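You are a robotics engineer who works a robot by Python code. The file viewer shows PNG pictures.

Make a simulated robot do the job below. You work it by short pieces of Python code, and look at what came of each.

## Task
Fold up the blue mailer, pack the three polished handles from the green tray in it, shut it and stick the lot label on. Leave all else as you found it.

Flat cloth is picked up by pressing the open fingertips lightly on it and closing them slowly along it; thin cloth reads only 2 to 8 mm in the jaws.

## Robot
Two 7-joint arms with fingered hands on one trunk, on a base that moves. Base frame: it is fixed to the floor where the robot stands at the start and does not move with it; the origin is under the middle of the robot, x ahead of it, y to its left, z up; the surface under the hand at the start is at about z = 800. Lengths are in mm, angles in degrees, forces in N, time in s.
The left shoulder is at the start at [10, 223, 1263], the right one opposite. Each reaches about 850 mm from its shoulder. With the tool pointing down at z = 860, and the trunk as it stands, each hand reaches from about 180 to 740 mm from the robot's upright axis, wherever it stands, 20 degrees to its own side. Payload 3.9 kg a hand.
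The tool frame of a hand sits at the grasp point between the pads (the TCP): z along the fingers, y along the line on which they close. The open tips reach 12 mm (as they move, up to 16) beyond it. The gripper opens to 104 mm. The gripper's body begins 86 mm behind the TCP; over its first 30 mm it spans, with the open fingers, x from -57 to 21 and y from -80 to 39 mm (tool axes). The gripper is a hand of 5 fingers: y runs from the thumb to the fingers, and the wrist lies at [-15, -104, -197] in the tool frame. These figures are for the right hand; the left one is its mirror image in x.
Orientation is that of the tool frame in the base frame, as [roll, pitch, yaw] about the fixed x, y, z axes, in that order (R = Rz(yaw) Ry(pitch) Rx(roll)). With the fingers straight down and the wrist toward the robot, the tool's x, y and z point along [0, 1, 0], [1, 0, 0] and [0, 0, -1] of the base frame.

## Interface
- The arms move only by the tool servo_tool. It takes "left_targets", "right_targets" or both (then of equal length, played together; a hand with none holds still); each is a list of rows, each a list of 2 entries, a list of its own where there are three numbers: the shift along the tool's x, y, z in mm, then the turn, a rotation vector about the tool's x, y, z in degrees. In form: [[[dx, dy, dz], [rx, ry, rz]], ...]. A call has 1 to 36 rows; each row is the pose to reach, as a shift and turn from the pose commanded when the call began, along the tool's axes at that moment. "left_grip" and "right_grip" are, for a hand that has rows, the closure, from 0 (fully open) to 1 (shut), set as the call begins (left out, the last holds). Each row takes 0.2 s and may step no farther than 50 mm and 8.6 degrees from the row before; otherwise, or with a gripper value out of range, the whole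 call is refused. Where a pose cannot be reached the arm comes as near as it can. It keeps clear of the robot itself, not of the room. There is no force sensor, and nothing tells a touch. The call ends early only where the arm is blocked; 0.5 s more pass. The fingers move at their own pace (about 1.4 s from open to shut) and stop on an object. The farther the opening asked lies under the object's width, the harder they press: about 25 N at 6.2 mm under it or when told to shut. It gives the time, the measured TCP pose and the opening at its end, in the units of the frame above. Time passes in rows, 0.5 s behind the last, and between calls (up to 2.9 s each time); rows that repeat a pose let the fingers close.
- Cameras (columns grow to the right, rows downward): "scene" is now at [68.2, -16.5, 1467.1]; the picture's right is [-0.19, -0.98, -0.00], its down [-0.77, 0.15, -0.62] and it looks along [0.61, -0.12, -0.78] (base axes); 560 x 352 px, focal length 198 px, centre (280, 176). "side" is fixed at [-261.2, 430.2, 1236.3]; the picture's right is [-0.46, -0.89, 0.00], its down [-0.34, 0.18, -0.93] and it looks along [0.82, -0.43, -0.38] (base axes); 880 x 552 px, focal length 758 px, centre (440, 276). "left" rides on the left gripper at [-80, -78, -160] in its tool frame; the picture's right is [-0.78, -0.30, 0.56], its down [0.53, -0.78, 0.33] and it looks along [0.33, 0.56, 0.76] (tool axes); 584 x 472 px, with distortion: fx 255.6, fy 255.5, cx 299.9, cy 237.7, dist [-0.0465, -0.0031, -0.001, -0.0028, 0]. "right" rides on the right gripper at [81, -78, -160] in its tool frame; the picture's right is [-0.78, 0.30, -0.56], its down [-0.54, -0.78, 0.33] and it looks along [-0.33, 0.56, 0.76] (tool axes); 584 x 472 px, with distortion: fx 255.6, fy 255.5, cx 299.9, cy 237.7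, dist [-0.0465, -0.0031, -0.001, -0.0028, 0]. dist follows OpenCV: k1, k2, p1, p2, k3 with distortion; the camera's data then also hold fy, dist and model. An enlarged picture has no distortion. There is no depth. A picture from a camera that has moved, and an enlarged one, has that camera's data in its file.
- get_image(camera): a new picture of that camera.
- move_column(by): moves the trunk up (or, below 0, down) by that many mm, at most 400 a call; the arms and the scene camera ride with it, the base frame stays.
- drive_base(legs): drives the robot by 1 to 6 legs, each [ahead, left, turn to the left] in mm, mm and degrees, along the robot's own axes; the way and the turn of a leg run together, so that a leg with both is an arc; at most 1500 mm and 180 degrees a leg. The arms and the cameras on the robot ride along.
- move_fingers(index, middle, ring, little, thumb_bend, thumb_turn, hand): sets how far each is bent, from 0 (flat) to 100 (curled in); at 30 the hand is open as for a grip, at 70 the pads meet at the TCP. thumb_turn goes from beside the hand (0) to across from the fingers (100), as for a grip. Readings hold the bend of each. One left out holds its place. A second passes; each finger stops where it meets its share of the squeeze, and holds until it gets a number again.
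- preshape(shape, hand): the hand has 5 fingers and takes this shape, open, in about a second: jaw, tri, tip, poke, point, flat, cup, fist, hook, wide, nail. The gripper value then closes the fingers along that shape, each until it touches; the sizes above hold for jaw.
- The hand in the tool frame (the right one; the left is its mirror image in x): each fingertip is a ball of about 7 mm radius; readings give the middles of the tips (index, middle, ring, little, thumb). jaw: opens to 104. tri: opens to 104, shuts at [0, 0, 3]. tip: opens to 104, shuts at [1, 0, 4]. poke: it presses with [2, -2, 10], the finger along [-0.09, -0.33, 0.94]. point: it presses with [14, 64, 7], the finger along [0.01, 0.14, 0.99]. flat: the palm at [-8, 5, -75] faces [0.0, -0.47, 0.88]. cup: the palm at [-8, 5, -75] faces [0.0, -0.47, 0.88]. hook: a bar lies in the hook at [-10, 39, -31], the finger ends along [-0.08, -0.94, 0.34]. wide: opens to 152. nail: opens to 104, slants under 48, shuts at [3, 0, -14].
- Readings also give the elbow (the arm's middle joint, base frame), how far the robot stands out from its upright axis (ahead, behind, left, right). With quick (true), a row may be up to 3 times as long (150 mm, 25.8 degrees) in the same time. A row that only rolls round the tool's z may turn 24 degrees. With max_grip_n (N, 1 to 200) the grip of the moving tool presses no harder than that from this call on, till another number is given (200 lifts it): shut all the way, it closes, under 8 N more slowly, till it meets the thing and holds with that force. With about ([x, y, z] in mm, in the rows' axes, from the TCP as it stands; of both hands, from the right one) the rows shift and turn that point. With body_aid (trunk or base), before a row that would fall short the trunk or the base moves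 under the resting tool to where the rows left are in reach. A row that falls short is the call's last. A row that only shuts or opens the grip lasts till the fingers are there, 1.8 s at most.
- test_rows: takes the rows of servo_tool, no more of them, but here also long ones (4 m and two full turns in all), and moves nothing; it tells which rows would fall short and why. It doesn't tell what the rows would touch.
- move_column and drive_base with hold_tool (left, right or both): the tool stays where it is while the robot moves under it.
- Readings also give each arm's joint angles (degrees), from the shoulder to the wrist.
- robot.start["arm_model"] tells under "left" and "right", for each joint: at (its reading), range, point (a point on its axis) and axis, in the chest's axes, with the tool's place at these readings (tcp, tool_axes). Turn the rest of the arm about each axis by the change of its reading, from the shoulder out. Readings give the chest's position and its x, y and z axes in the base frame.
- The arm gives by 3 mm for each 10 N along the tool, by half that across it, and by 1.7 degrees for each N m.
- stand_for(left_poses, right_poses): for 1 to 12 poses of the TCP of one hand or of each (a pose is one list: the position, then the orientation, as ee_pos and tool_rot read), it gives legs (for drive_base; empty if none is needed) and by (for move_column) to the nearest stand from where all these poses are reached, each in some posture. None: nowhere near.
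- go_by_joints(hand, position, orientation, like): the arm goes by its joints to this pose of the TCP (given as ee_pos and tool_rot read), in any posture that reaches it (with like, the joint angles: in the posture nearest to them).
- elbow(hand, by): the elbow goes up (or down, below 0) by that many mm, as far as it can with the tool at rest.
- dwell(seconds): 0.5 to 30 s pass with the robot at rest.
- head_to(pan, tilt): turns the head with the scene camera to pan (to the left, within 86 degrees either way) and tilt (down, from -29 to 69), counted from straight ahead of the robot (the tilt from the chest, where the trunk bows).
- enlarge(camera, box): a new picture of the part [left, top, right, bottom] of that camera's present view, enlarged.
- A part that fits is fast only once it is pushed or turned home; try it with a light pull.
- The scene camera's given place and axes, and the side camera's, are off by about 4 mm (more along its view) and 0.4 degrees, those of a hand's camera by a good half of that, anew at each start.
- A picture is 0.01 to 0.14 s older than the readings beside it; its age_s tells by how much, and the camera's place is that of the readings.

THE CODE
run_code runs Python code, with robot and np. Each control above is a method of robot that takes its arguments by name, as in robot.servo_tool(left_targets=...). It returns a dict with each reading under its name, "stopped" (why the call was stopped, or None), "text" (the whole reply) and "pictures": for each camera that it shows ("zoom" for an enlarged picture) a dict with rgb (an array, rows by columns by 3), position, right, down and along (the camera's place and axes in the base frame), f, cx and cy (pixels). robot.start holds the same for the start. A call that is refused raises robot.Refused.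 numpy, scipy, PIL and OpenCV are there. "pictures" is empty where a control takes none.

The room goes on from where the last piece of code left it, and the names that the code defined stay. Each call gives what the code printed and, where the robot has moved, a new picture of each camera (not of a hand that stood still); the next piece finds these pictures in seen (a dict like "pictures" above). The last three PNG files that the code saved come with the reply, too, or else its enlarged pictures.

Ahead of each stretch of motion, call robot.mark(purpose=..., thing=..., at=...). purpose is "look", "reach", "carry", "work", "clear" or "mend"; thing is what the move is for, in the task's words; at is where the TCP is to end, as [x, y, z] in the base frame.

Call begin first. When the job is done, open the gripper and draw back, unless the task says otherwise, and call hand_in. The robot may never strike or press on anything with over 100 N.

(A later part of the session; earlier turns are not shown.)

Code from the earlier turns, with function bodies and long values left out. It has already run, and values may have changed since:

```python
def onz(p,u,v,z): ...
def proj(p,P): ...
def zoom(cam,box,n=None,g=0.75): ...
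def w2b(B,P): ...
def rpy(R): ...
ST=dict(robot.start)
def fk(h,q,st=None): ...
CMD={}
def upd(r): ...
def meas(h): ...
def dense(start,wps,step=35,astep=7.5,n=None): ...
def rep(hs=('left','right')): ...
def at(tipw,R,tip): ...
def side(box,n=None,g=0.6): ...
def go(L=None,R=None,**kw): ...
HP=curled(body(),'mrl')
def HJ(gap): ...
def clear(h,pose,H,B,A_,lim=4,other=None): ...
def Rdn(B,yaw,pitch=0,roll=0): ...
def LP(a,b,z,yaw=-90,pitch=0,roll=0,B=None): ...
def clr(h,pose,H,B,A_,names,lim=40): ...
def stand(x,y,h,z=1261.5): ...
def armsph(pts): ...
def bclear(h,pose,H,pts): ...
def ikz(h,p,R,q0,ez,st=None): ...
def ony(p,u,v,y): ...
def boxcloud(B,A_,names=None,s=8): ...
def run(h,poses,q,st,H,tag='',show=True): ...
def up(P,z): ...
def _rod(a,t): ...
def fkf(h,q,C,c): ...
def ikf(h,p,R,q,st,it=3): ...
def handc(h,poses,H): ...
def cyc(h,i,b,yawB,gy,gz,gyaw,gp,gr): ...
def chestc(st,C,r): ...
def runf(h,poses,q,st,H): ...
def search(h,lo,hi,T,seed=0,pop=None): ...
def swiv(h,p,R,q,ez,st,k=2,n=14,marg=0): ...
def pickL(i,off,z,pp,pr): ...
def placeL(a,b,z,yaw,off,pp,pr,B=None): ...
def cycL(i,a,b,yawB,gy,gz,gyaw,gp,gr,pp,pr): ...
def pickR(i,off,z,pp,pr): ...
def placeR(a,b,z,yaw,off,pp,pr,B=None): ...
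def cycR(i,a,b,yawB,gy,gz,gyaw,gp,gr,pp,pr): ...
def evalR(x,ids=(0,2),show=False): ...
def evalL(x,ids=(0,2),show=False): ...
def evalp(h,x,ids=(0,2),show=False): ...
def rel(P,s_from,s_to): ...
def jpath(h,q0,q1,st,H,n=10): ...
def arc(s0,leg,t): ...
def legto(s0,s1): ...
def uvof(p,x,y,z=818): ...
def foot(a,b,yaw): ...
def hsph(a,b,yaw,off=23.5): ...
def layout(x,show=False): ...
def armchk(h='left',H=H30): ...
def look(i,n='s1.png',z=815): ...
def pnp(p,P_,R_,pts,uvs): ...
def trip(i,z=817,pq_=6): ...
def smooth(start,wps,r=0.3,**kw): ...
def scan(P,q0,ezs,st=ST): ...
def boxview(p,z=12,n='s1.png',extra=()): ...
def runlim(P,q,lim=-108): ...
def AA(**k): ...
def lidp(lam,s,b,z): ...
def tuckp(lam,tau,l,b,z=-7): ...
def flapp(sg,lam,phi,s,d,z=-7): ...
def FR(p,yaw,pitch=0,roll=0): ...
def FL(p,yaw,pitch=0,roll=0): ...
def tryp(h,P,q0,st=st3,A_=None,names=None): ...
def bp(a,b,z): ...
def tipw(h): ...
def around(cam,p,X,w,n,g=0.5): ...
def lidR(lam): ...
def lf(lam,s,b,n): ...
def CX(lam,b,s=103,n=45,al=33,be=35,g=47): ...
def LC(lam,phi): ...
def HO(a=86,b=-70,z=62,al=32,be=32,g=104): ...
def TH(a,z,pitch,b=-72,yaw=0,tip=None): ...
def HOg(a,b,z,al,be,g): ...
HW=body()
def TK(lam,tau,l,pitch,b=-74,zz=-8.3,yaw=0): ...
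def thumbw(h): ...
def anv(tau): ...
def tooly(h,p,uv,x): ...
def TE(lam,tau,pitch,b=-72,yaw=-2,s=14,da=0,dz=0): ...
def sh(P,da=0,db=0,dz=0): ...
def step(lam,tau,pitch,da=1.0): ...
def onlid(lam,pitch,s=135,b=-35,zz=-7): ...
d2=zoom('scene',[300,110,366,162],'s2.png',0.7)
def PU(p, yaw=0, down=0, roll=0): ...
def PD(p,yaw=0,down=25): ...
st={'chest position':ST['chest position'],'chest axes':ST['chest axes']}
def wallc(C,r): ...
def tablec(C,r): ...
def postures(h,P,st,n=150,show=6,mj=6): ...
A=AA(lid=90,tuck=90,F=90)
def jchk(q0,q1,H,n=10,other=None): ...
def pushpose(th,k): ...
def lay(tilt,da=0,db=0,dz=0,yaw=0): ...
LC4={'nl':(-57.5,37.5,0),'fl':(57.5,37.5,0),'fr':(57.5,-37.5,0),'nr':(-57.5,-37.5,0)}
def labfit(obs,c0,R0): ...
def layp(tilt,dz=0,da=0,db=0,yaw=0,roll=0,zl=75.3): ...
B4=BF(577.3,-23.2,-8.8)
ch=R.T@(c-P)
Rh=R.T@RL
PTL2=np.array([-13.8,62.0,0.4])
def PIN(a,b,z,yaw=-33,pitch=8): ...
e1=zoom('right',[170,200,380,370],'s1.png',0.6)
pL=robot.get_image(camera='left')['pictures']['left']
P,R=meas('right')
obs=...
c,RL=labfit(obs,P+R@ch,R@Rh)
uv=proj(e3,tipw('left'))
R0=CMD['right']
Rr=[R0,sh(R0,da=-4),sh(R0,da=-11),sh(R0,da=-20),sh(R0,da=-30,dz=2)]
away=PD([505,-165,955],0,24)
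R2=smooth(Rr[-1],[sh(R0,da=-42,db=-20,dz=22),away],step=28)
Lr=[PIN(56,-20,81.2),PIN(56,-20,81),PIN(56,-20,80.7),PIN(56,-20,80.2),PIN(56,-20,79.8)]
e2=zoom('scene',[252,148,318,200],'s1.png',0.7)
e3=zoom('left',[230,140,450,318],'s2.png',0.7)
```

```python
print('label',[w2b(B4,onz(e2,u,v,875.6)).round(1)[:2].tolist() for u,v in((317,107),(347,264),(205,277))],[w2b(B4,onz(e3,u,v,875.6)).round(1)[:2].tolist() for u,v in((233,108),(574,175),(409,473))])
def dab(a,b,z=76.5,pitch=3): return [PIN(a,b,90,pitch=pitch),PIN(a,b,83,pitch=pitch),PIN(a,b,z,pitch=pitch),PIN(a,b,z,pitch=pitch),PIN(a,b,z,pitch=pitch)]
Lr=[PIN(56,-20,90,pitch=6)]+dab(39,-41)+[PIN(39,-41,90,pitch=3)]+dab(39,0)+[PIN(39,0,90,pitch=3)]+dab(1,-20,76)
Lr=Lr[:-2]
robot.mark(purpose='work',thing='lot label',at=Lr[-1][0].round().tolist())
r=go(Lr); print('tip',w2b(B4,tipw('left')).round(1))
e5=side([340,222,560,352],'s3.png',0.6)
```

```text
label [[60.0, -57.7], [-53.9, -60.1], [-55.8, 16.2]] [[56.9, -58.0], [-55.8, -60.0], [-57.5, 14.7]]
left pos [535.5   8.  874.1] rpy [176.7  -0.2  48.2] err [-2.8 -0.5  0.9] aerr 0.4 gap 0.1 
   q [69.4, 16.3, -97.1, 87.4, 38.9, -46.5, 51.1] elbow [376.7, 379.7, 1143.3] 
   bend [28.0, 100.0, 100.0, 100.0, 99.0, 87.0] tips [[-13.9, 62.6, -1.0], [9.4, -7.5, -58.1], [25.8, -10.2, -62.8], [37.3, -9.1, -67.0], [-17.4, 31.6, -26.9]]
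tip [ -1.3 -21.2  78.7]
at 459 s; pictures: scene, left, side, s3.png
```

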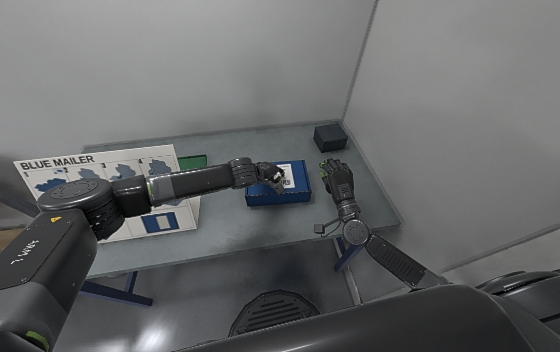

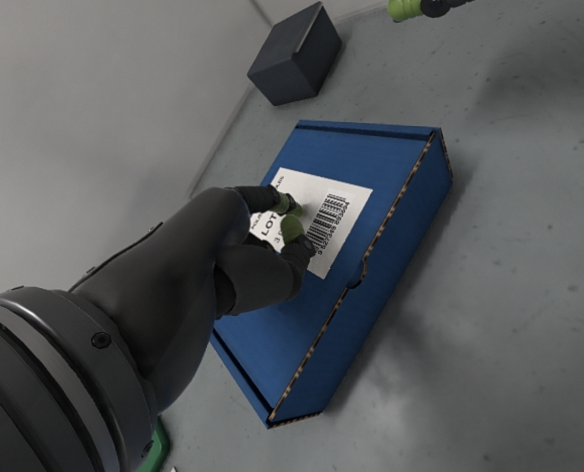

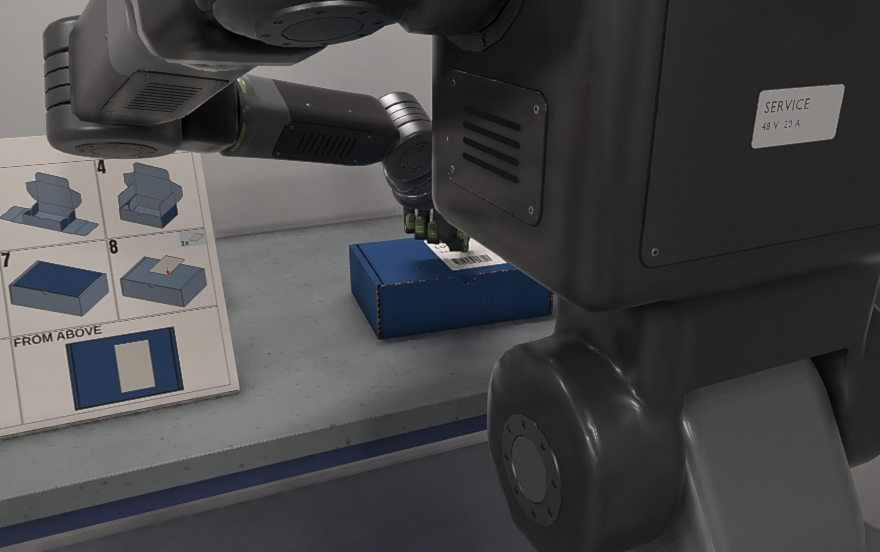

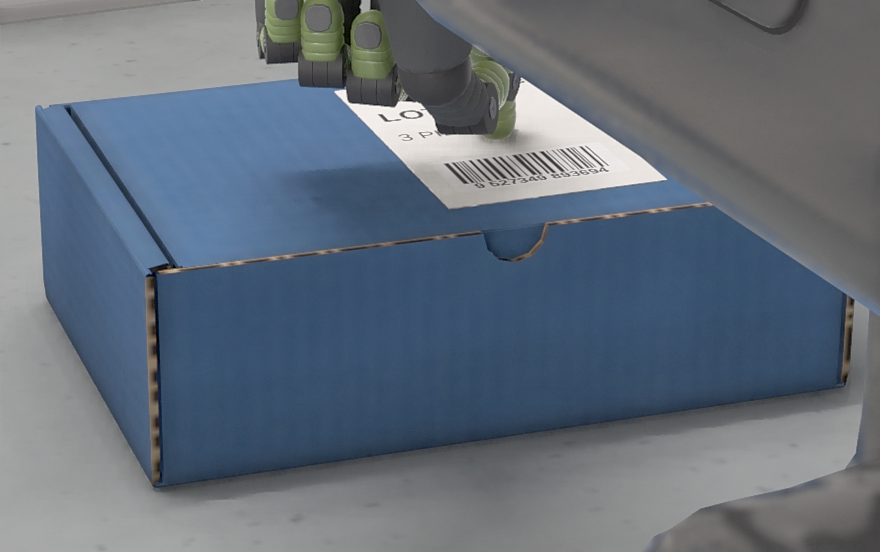

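```python
robot.mark(purpose='work',thing='lot label',at=PIN(2,-20,71.5,pitch=2)[0].round().tolist())
r=go([PIN(1.5,-20,73.5,pitch=2.5),PIN(2,-20,71.5,pitch=2)]); print('tip',w2b(B4,tipw('left')).round(1))
e5=side([340,222,560,352],'s3.png',0.6)
```

```text
left pos [537.7   8.1 873.6] rpy [177.3  -0.2  47.9] err [-1.5 -0.2  3.9] aerr 0.8 gap 0.1 
   q [69.5, 16.0, -97.3, 86.5, 40.2, -46.2, 50.0] elbow [377.3, 378.0, 1145.4] 
   bend [28.0, 100.0, 100.0, 100.0, 99.0, 87.0] tips [[-13.9, 63.2, -0.4], [9.4, -7.5, -58.1], [25.8, -10.2, -62.8], [37.3, -9.1, -67.0], [-17.4, 31.6, -26.9]]
tip [  1.2 -21.4  76.9]
at 460 s; pictures: scene, side, s3.png
```

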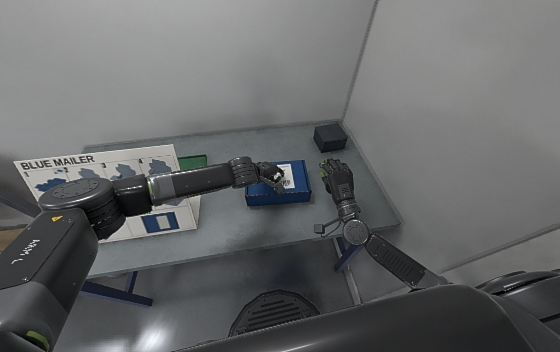

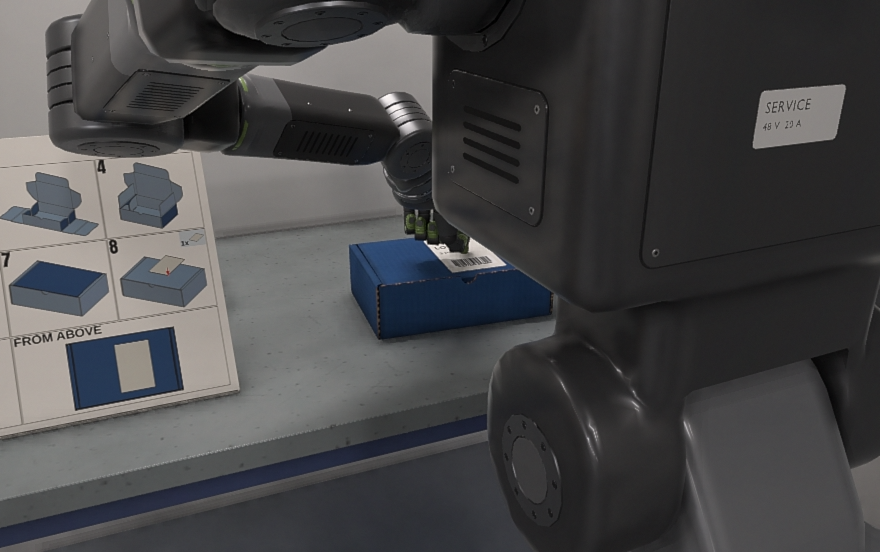

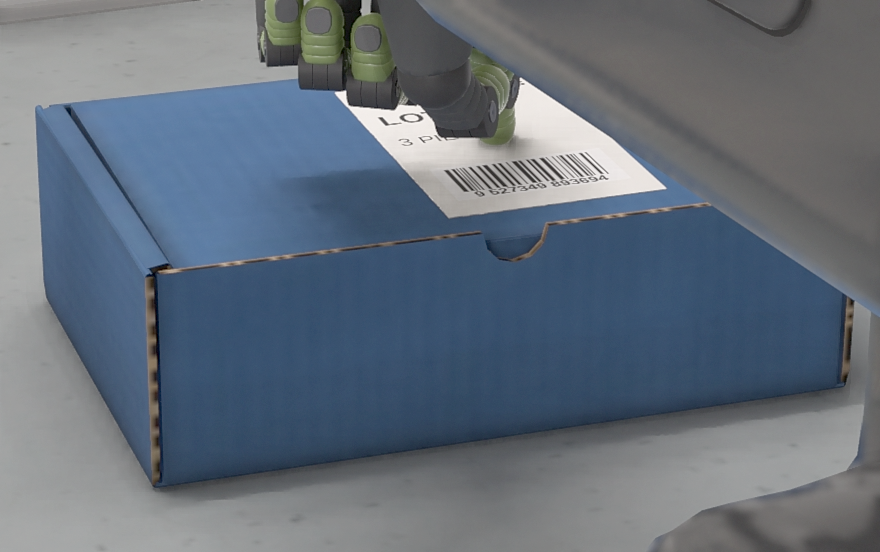

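```python
def dab(a,b,z,pitch=2): return [PIN(a,b,89,pitch=pitch),PIN(a,b,79,pitch=pitch),PIN(a,b,z,pitch=pitch),PIN(a,b,z,pitch=pitch),PIN(a,b,z,pitch=pitch),PIN(a,b,88,pitch=pitch)]
Lr=[PIN(2,-20,88,pitch=2)]+dab(-37,-41,71)+dab(-37,-1,71)
for l in Lr: print(clear('left',l,HP,B4,AA(lid=92.4),3,other=('right',CMD['right'],HJ(15)))[:2],end=';')
robot.mark(purpose='work',thing='lot label',at=Lr[-2][0].round().tolist())
r=go(Lr,quiet=True) if False else go(Lr)
end=PIN(-45,70,200,yaw=-25,pitch=12)
L2=smooth(CMD['left'],[PIN(-38,5,130,pitch=4),end],step=30)
print(runf('left',L2,ST['left_joint angles'],st,HP),handc('left',L2,HW)[0])
robot.mark(purpose='clear',thing='blue mailer',at=end[0].round().tolist())
r=go(L2,[CMD['right']]*len(L2),rg=0.0)
e5=side([340,222,560,352],'s1.png',0.6)
f2=zoom('scene',[236,150,324,214],'s2.png',0.6)
```

```text
[];[];[(1, 'iT', 'lid')];[(-7, 'iT', 'lid')];[(-7, 'iT', 'lid')];[(-7, 'iT', 'lid')];[];[];[(1, 'iT', 'lid')];[(-7, 'iT', 'lid')];[(-7, 'iT', 'lid')];[(-7, 'iT', 'lid')];[];left pos [501.1  32.7 885.9] rpy [ 1.78e+02 -1.00e-01  4.81e+01] err [-2.5 -0.4 -0.3] aerr 0.1 gap 95.8 
   q [69.7, 21.8, -97.4, 98.4, 36.9, -51.5, 54.8] elbow [371.3, 407.1, 1147.1] 
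   bend [29.0, 100.0, 100.0, 100.0, 99.0, 87.0] tips [[-13.9, 61.3, -0.8], [9.4, -7.5, -58.1], [25.8, -10.2, -62.8], [37.3, -9.1, -67.0], [-17.4, 31.6, -26.9]]
(array([ 73.66617187,  37.05671297, -91.21838909, 118.77268941,
        30.0077117 , -59.26420518,  64.76934782]), {'err': np.float64(0.0020539150824396063), 'ab': np.float64(160.0647703902321), 'al': np.float64(94.00377372791044), 'ch': np.float64(169.60407303183848), 'jm': np.float64(25.22731058515987), 'dq': np.float64(4.7650676880730884), 'w': np.float64(52.35511295428447), 'elb': array([ 345.,  489., 1182.])}) 155.33776828926926
left pos [498.5  97.6 987.8] rpy [168.   -0.2  56.1] err [-2.3 -0.5  0.3] aerr 0.2 gap 95.8 
   q [74.0, 37.4, -91.4, 119.8, 29.9, -59.8, 65.0] elbow [342.3, 491.4, 1184.6] 
   bend [29.0, 100.0, 100.0, 100.0, 99.0, 87.0] tips [[-13.9, 61.3, -0.8], [9.4, -7.5, -58.1], [25.8, -10.2, -62.8], [37.3, -9.1, -67.0], [-17.4, 31.6, -26.9]]
right pos [ 505.5 -165.4  955.4] rpy [113.8  -0.2  90.1] err [ 0.5 -0.4  0.4] aerr 0.3 gap 102.1 
   q [-10.5, 36.9, -24.4, 110.0, 82.7, 34.8, -56.5] elbow [15.7, -315.8, 993.6] 
   bend [30.0, 30.0, 30.0, 32.0, 32.0, 97.0] tips [[5.7, 58.5, 2.9], [-10.4, 58.7, 3.1], [-28.0, 60.0, 0.1], [-43.4, 54.8, -19.2], [-0.7, -60.7, 1.4]]
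at 465 s; pictures: scene, right, left, side, s1.png, s2.png
```

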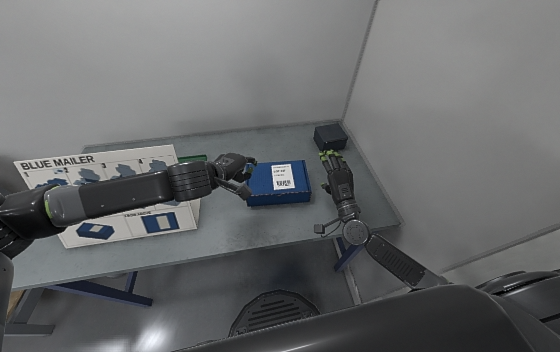

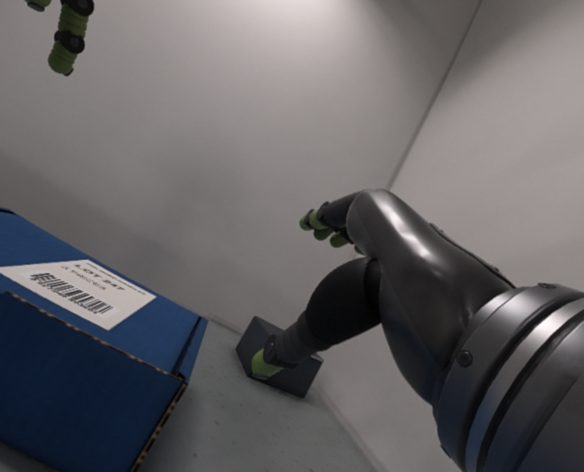

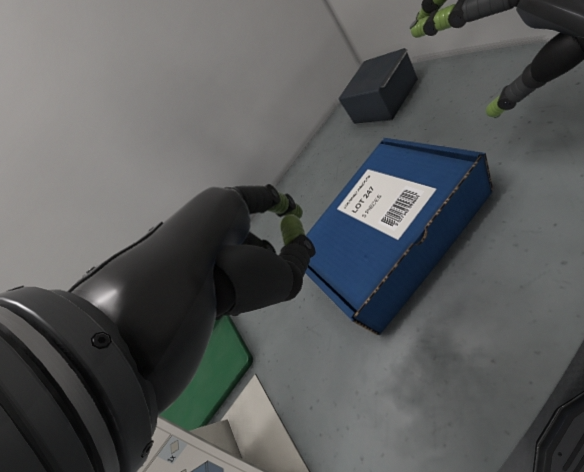

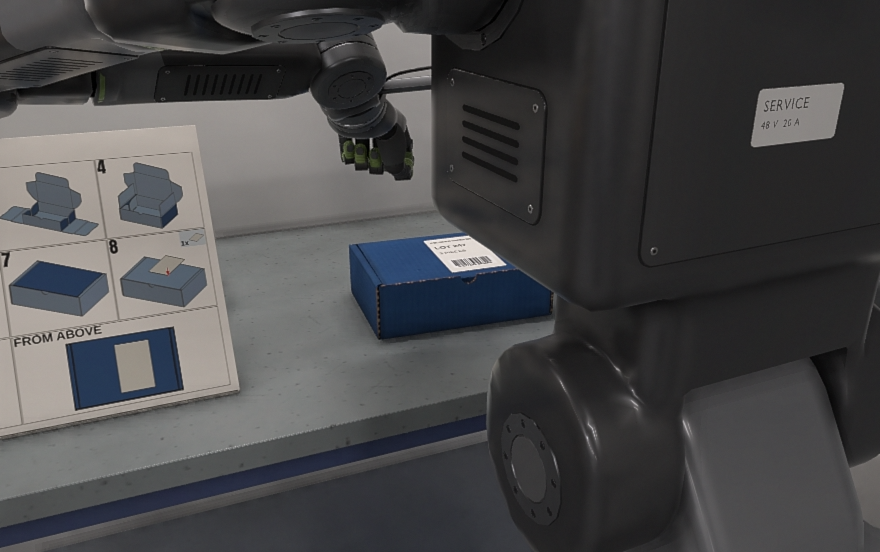

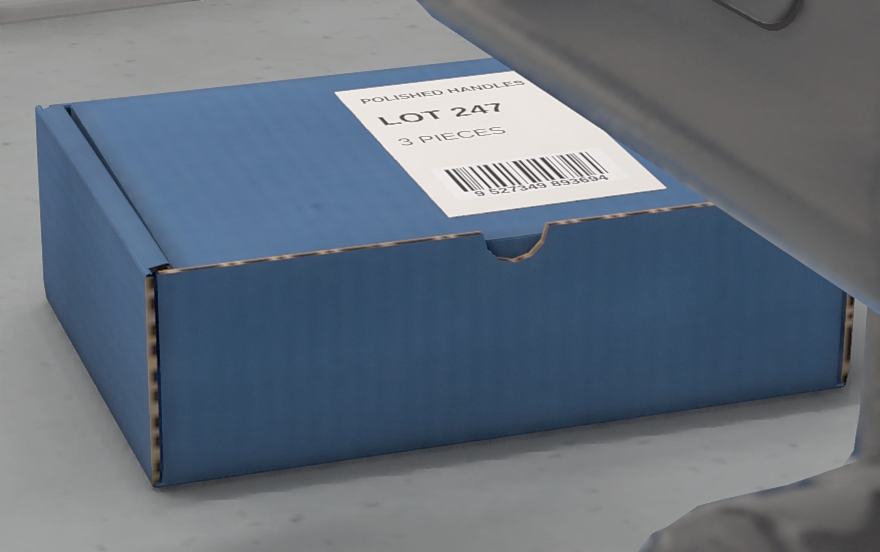

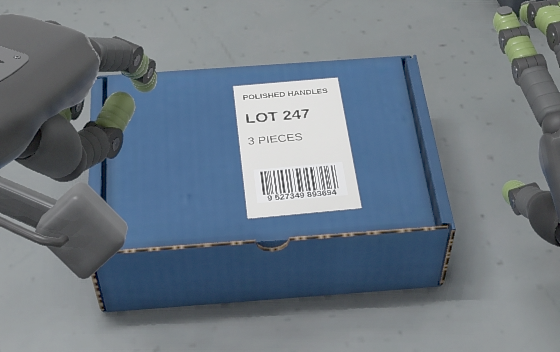

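```python
g1=zoom('scene',[300,110,366,162],'s1.png',0.7)
g2=zoom('left',[130,290,330,460],'s2.png',0.6)
print('dispenser corner then/now',onz(d2,203,292,800.5).round(1),onz(g1,203,292,800.5).round(1))
for tg in (PD([545,-160,1030],0,24),PD([560,-175,1020],0,20),PD([540,-165,1030],0,12)):
    rows=dense(CMD['right'],[tg],step=25); q,d=runf('right',rows,ST['right_joint angles'],st,HW); _,_,pts,_=fk('right',q,st); C,r_=armsph(pts)
    print(tg[0],q.round(),d['elb'],'wall',round(wallc(C,r_)),'w',round(d['w']),clear('right',tg,HJ(104),B4,A,150)[:1])
```

```text
dispenser corner then/now [ 724.3 -272.4  800.5] [ 723.8 -271.9  800.5]
[ 545. -160. 1030.] [ -3.  35. -20. 116. 110.  28. -84.] [  51. -307.  986.] wall 28 w 28 [(94, 'tT', 'Tr')]
[ 560. -175. 1020.] [ -1.  35. -21. 109.  92.  28. -64.] [  60. -309.  987.] wall 27 w 28 [(87, 'tT', 'Tr')]
[ 540. -165. 1030.] [ -2.  36. -25. 108.  76.  38. -51.] [  54. -314.  991.] wall 22 w 35 [(92, 'tT', 'Tr')]
at 465 s; pictures: s1.png, s2.png
```

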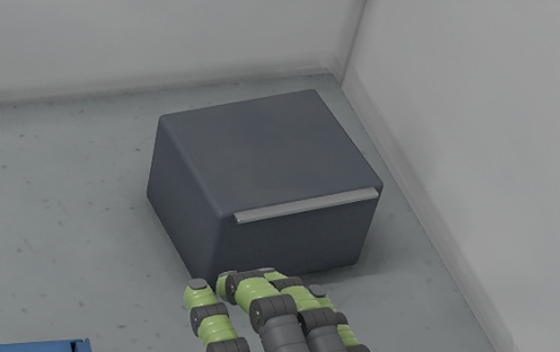

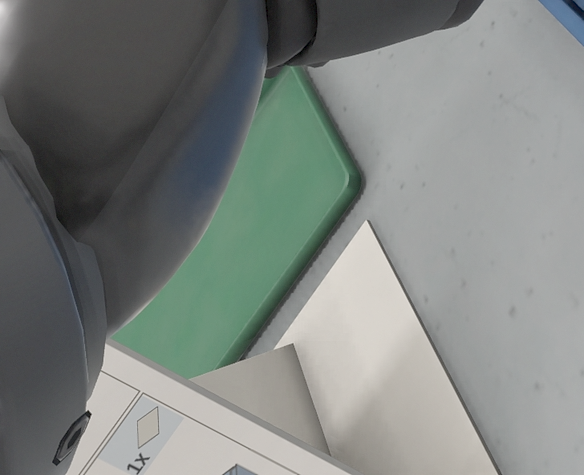

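```python
tg=PD([560,-145,1025],0,22)
rows=dense(CMD['right'],[tg],step=25)
print(clear('right',tg,HJ(104),B4,A,0,other=('left',CMD['left'],HJ(104))))
robot.mark(purpose='clear',thing='blue mailer',at=tg[0].round().tolist())
r=go(None,rows)
r=upd(robot.preshape(shape='jaw',hand='left')); rep(['left'])
e5=side([340,222,560,352],'s1.png',0.6)
f2=zoom('scene',[236,150,324,214],'s2.png',0.6)
```

```text
[]
right pos [ 560.  -144.  1025.2] rpy [1.123e+02 1.000e-01 9.010e+01] err [0.  1.  0.2] aerr 0.3 gap 99.5 
   q [0.3, 32.0, -22.7, 113.3, 104.6, 28.4, -80.9] elbow [68.0, -293.7, 977.3] 
   bend [30.0, 30.0, 30.0, 30.0, 27.0, 98.0] tips [[5.7, 58.5, 2.9], [-10.4, 58.7, 3.1], [-28.0, 60.0, 0.1], [-42.9, 58.2, -19.6], [-0.7, -60.7, 1.4]]
left pos [498.9  96.7 988.5] rpy [168.   -0.2  56.1] err [-1.9 -1.4  1. ] aerr 0.2 gap 94.4 
   q [74.1, 37.3, -91.4, 119.7, 30.1, -59.8, 64.9] elbow [347.6, 492.1, 1180.9] 
   bend [32.0, 36.0, 35.0, 43.0, 33.0, 97.0] tips [[-5.9, 55.4, 4.0], [9.7, 51.2, 4.0], [26.4, 52.7, 2.6], [43.5, 45.7, -15.4], [-0.9, -55.7, 3.0]]
at 467 s; pictures: scene, right, side, s1.png, s2.png
```

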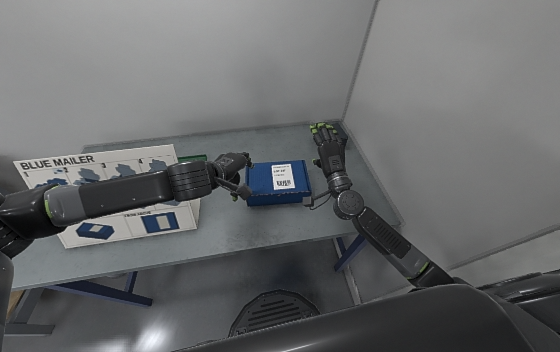

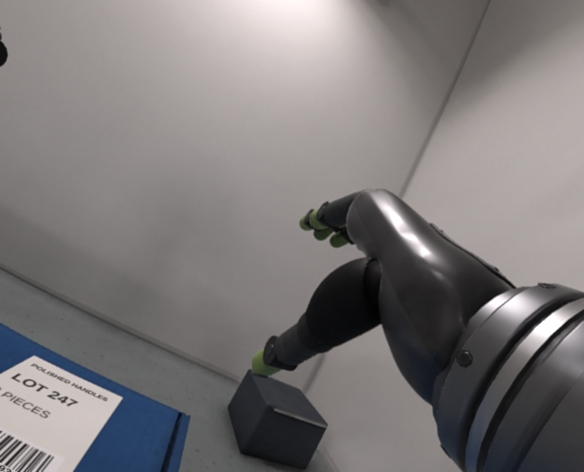

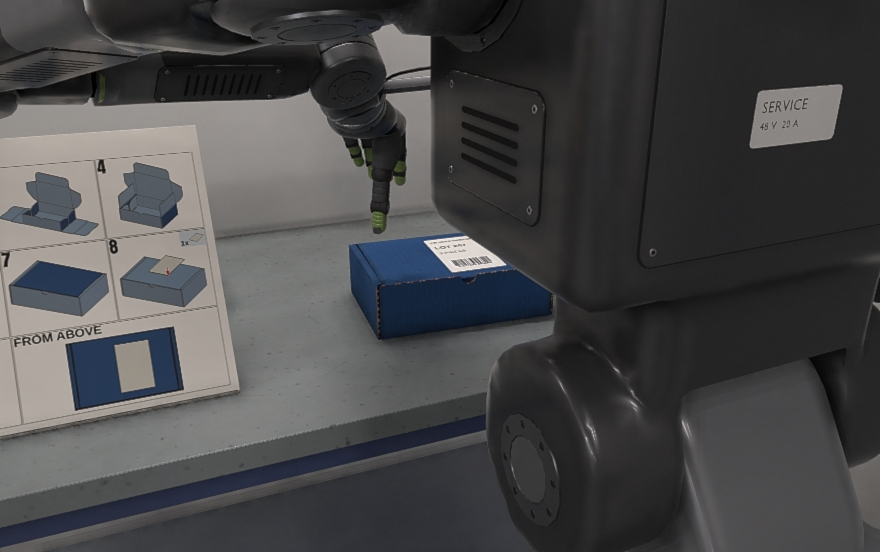

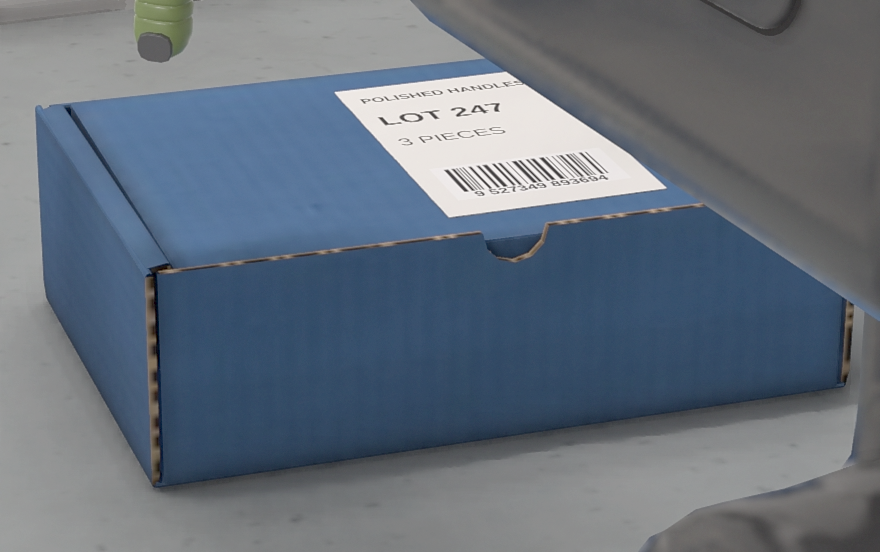

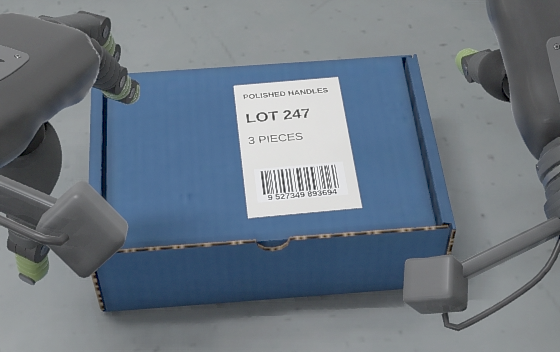

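Request:
hand_in()

```text
Handed in.
```

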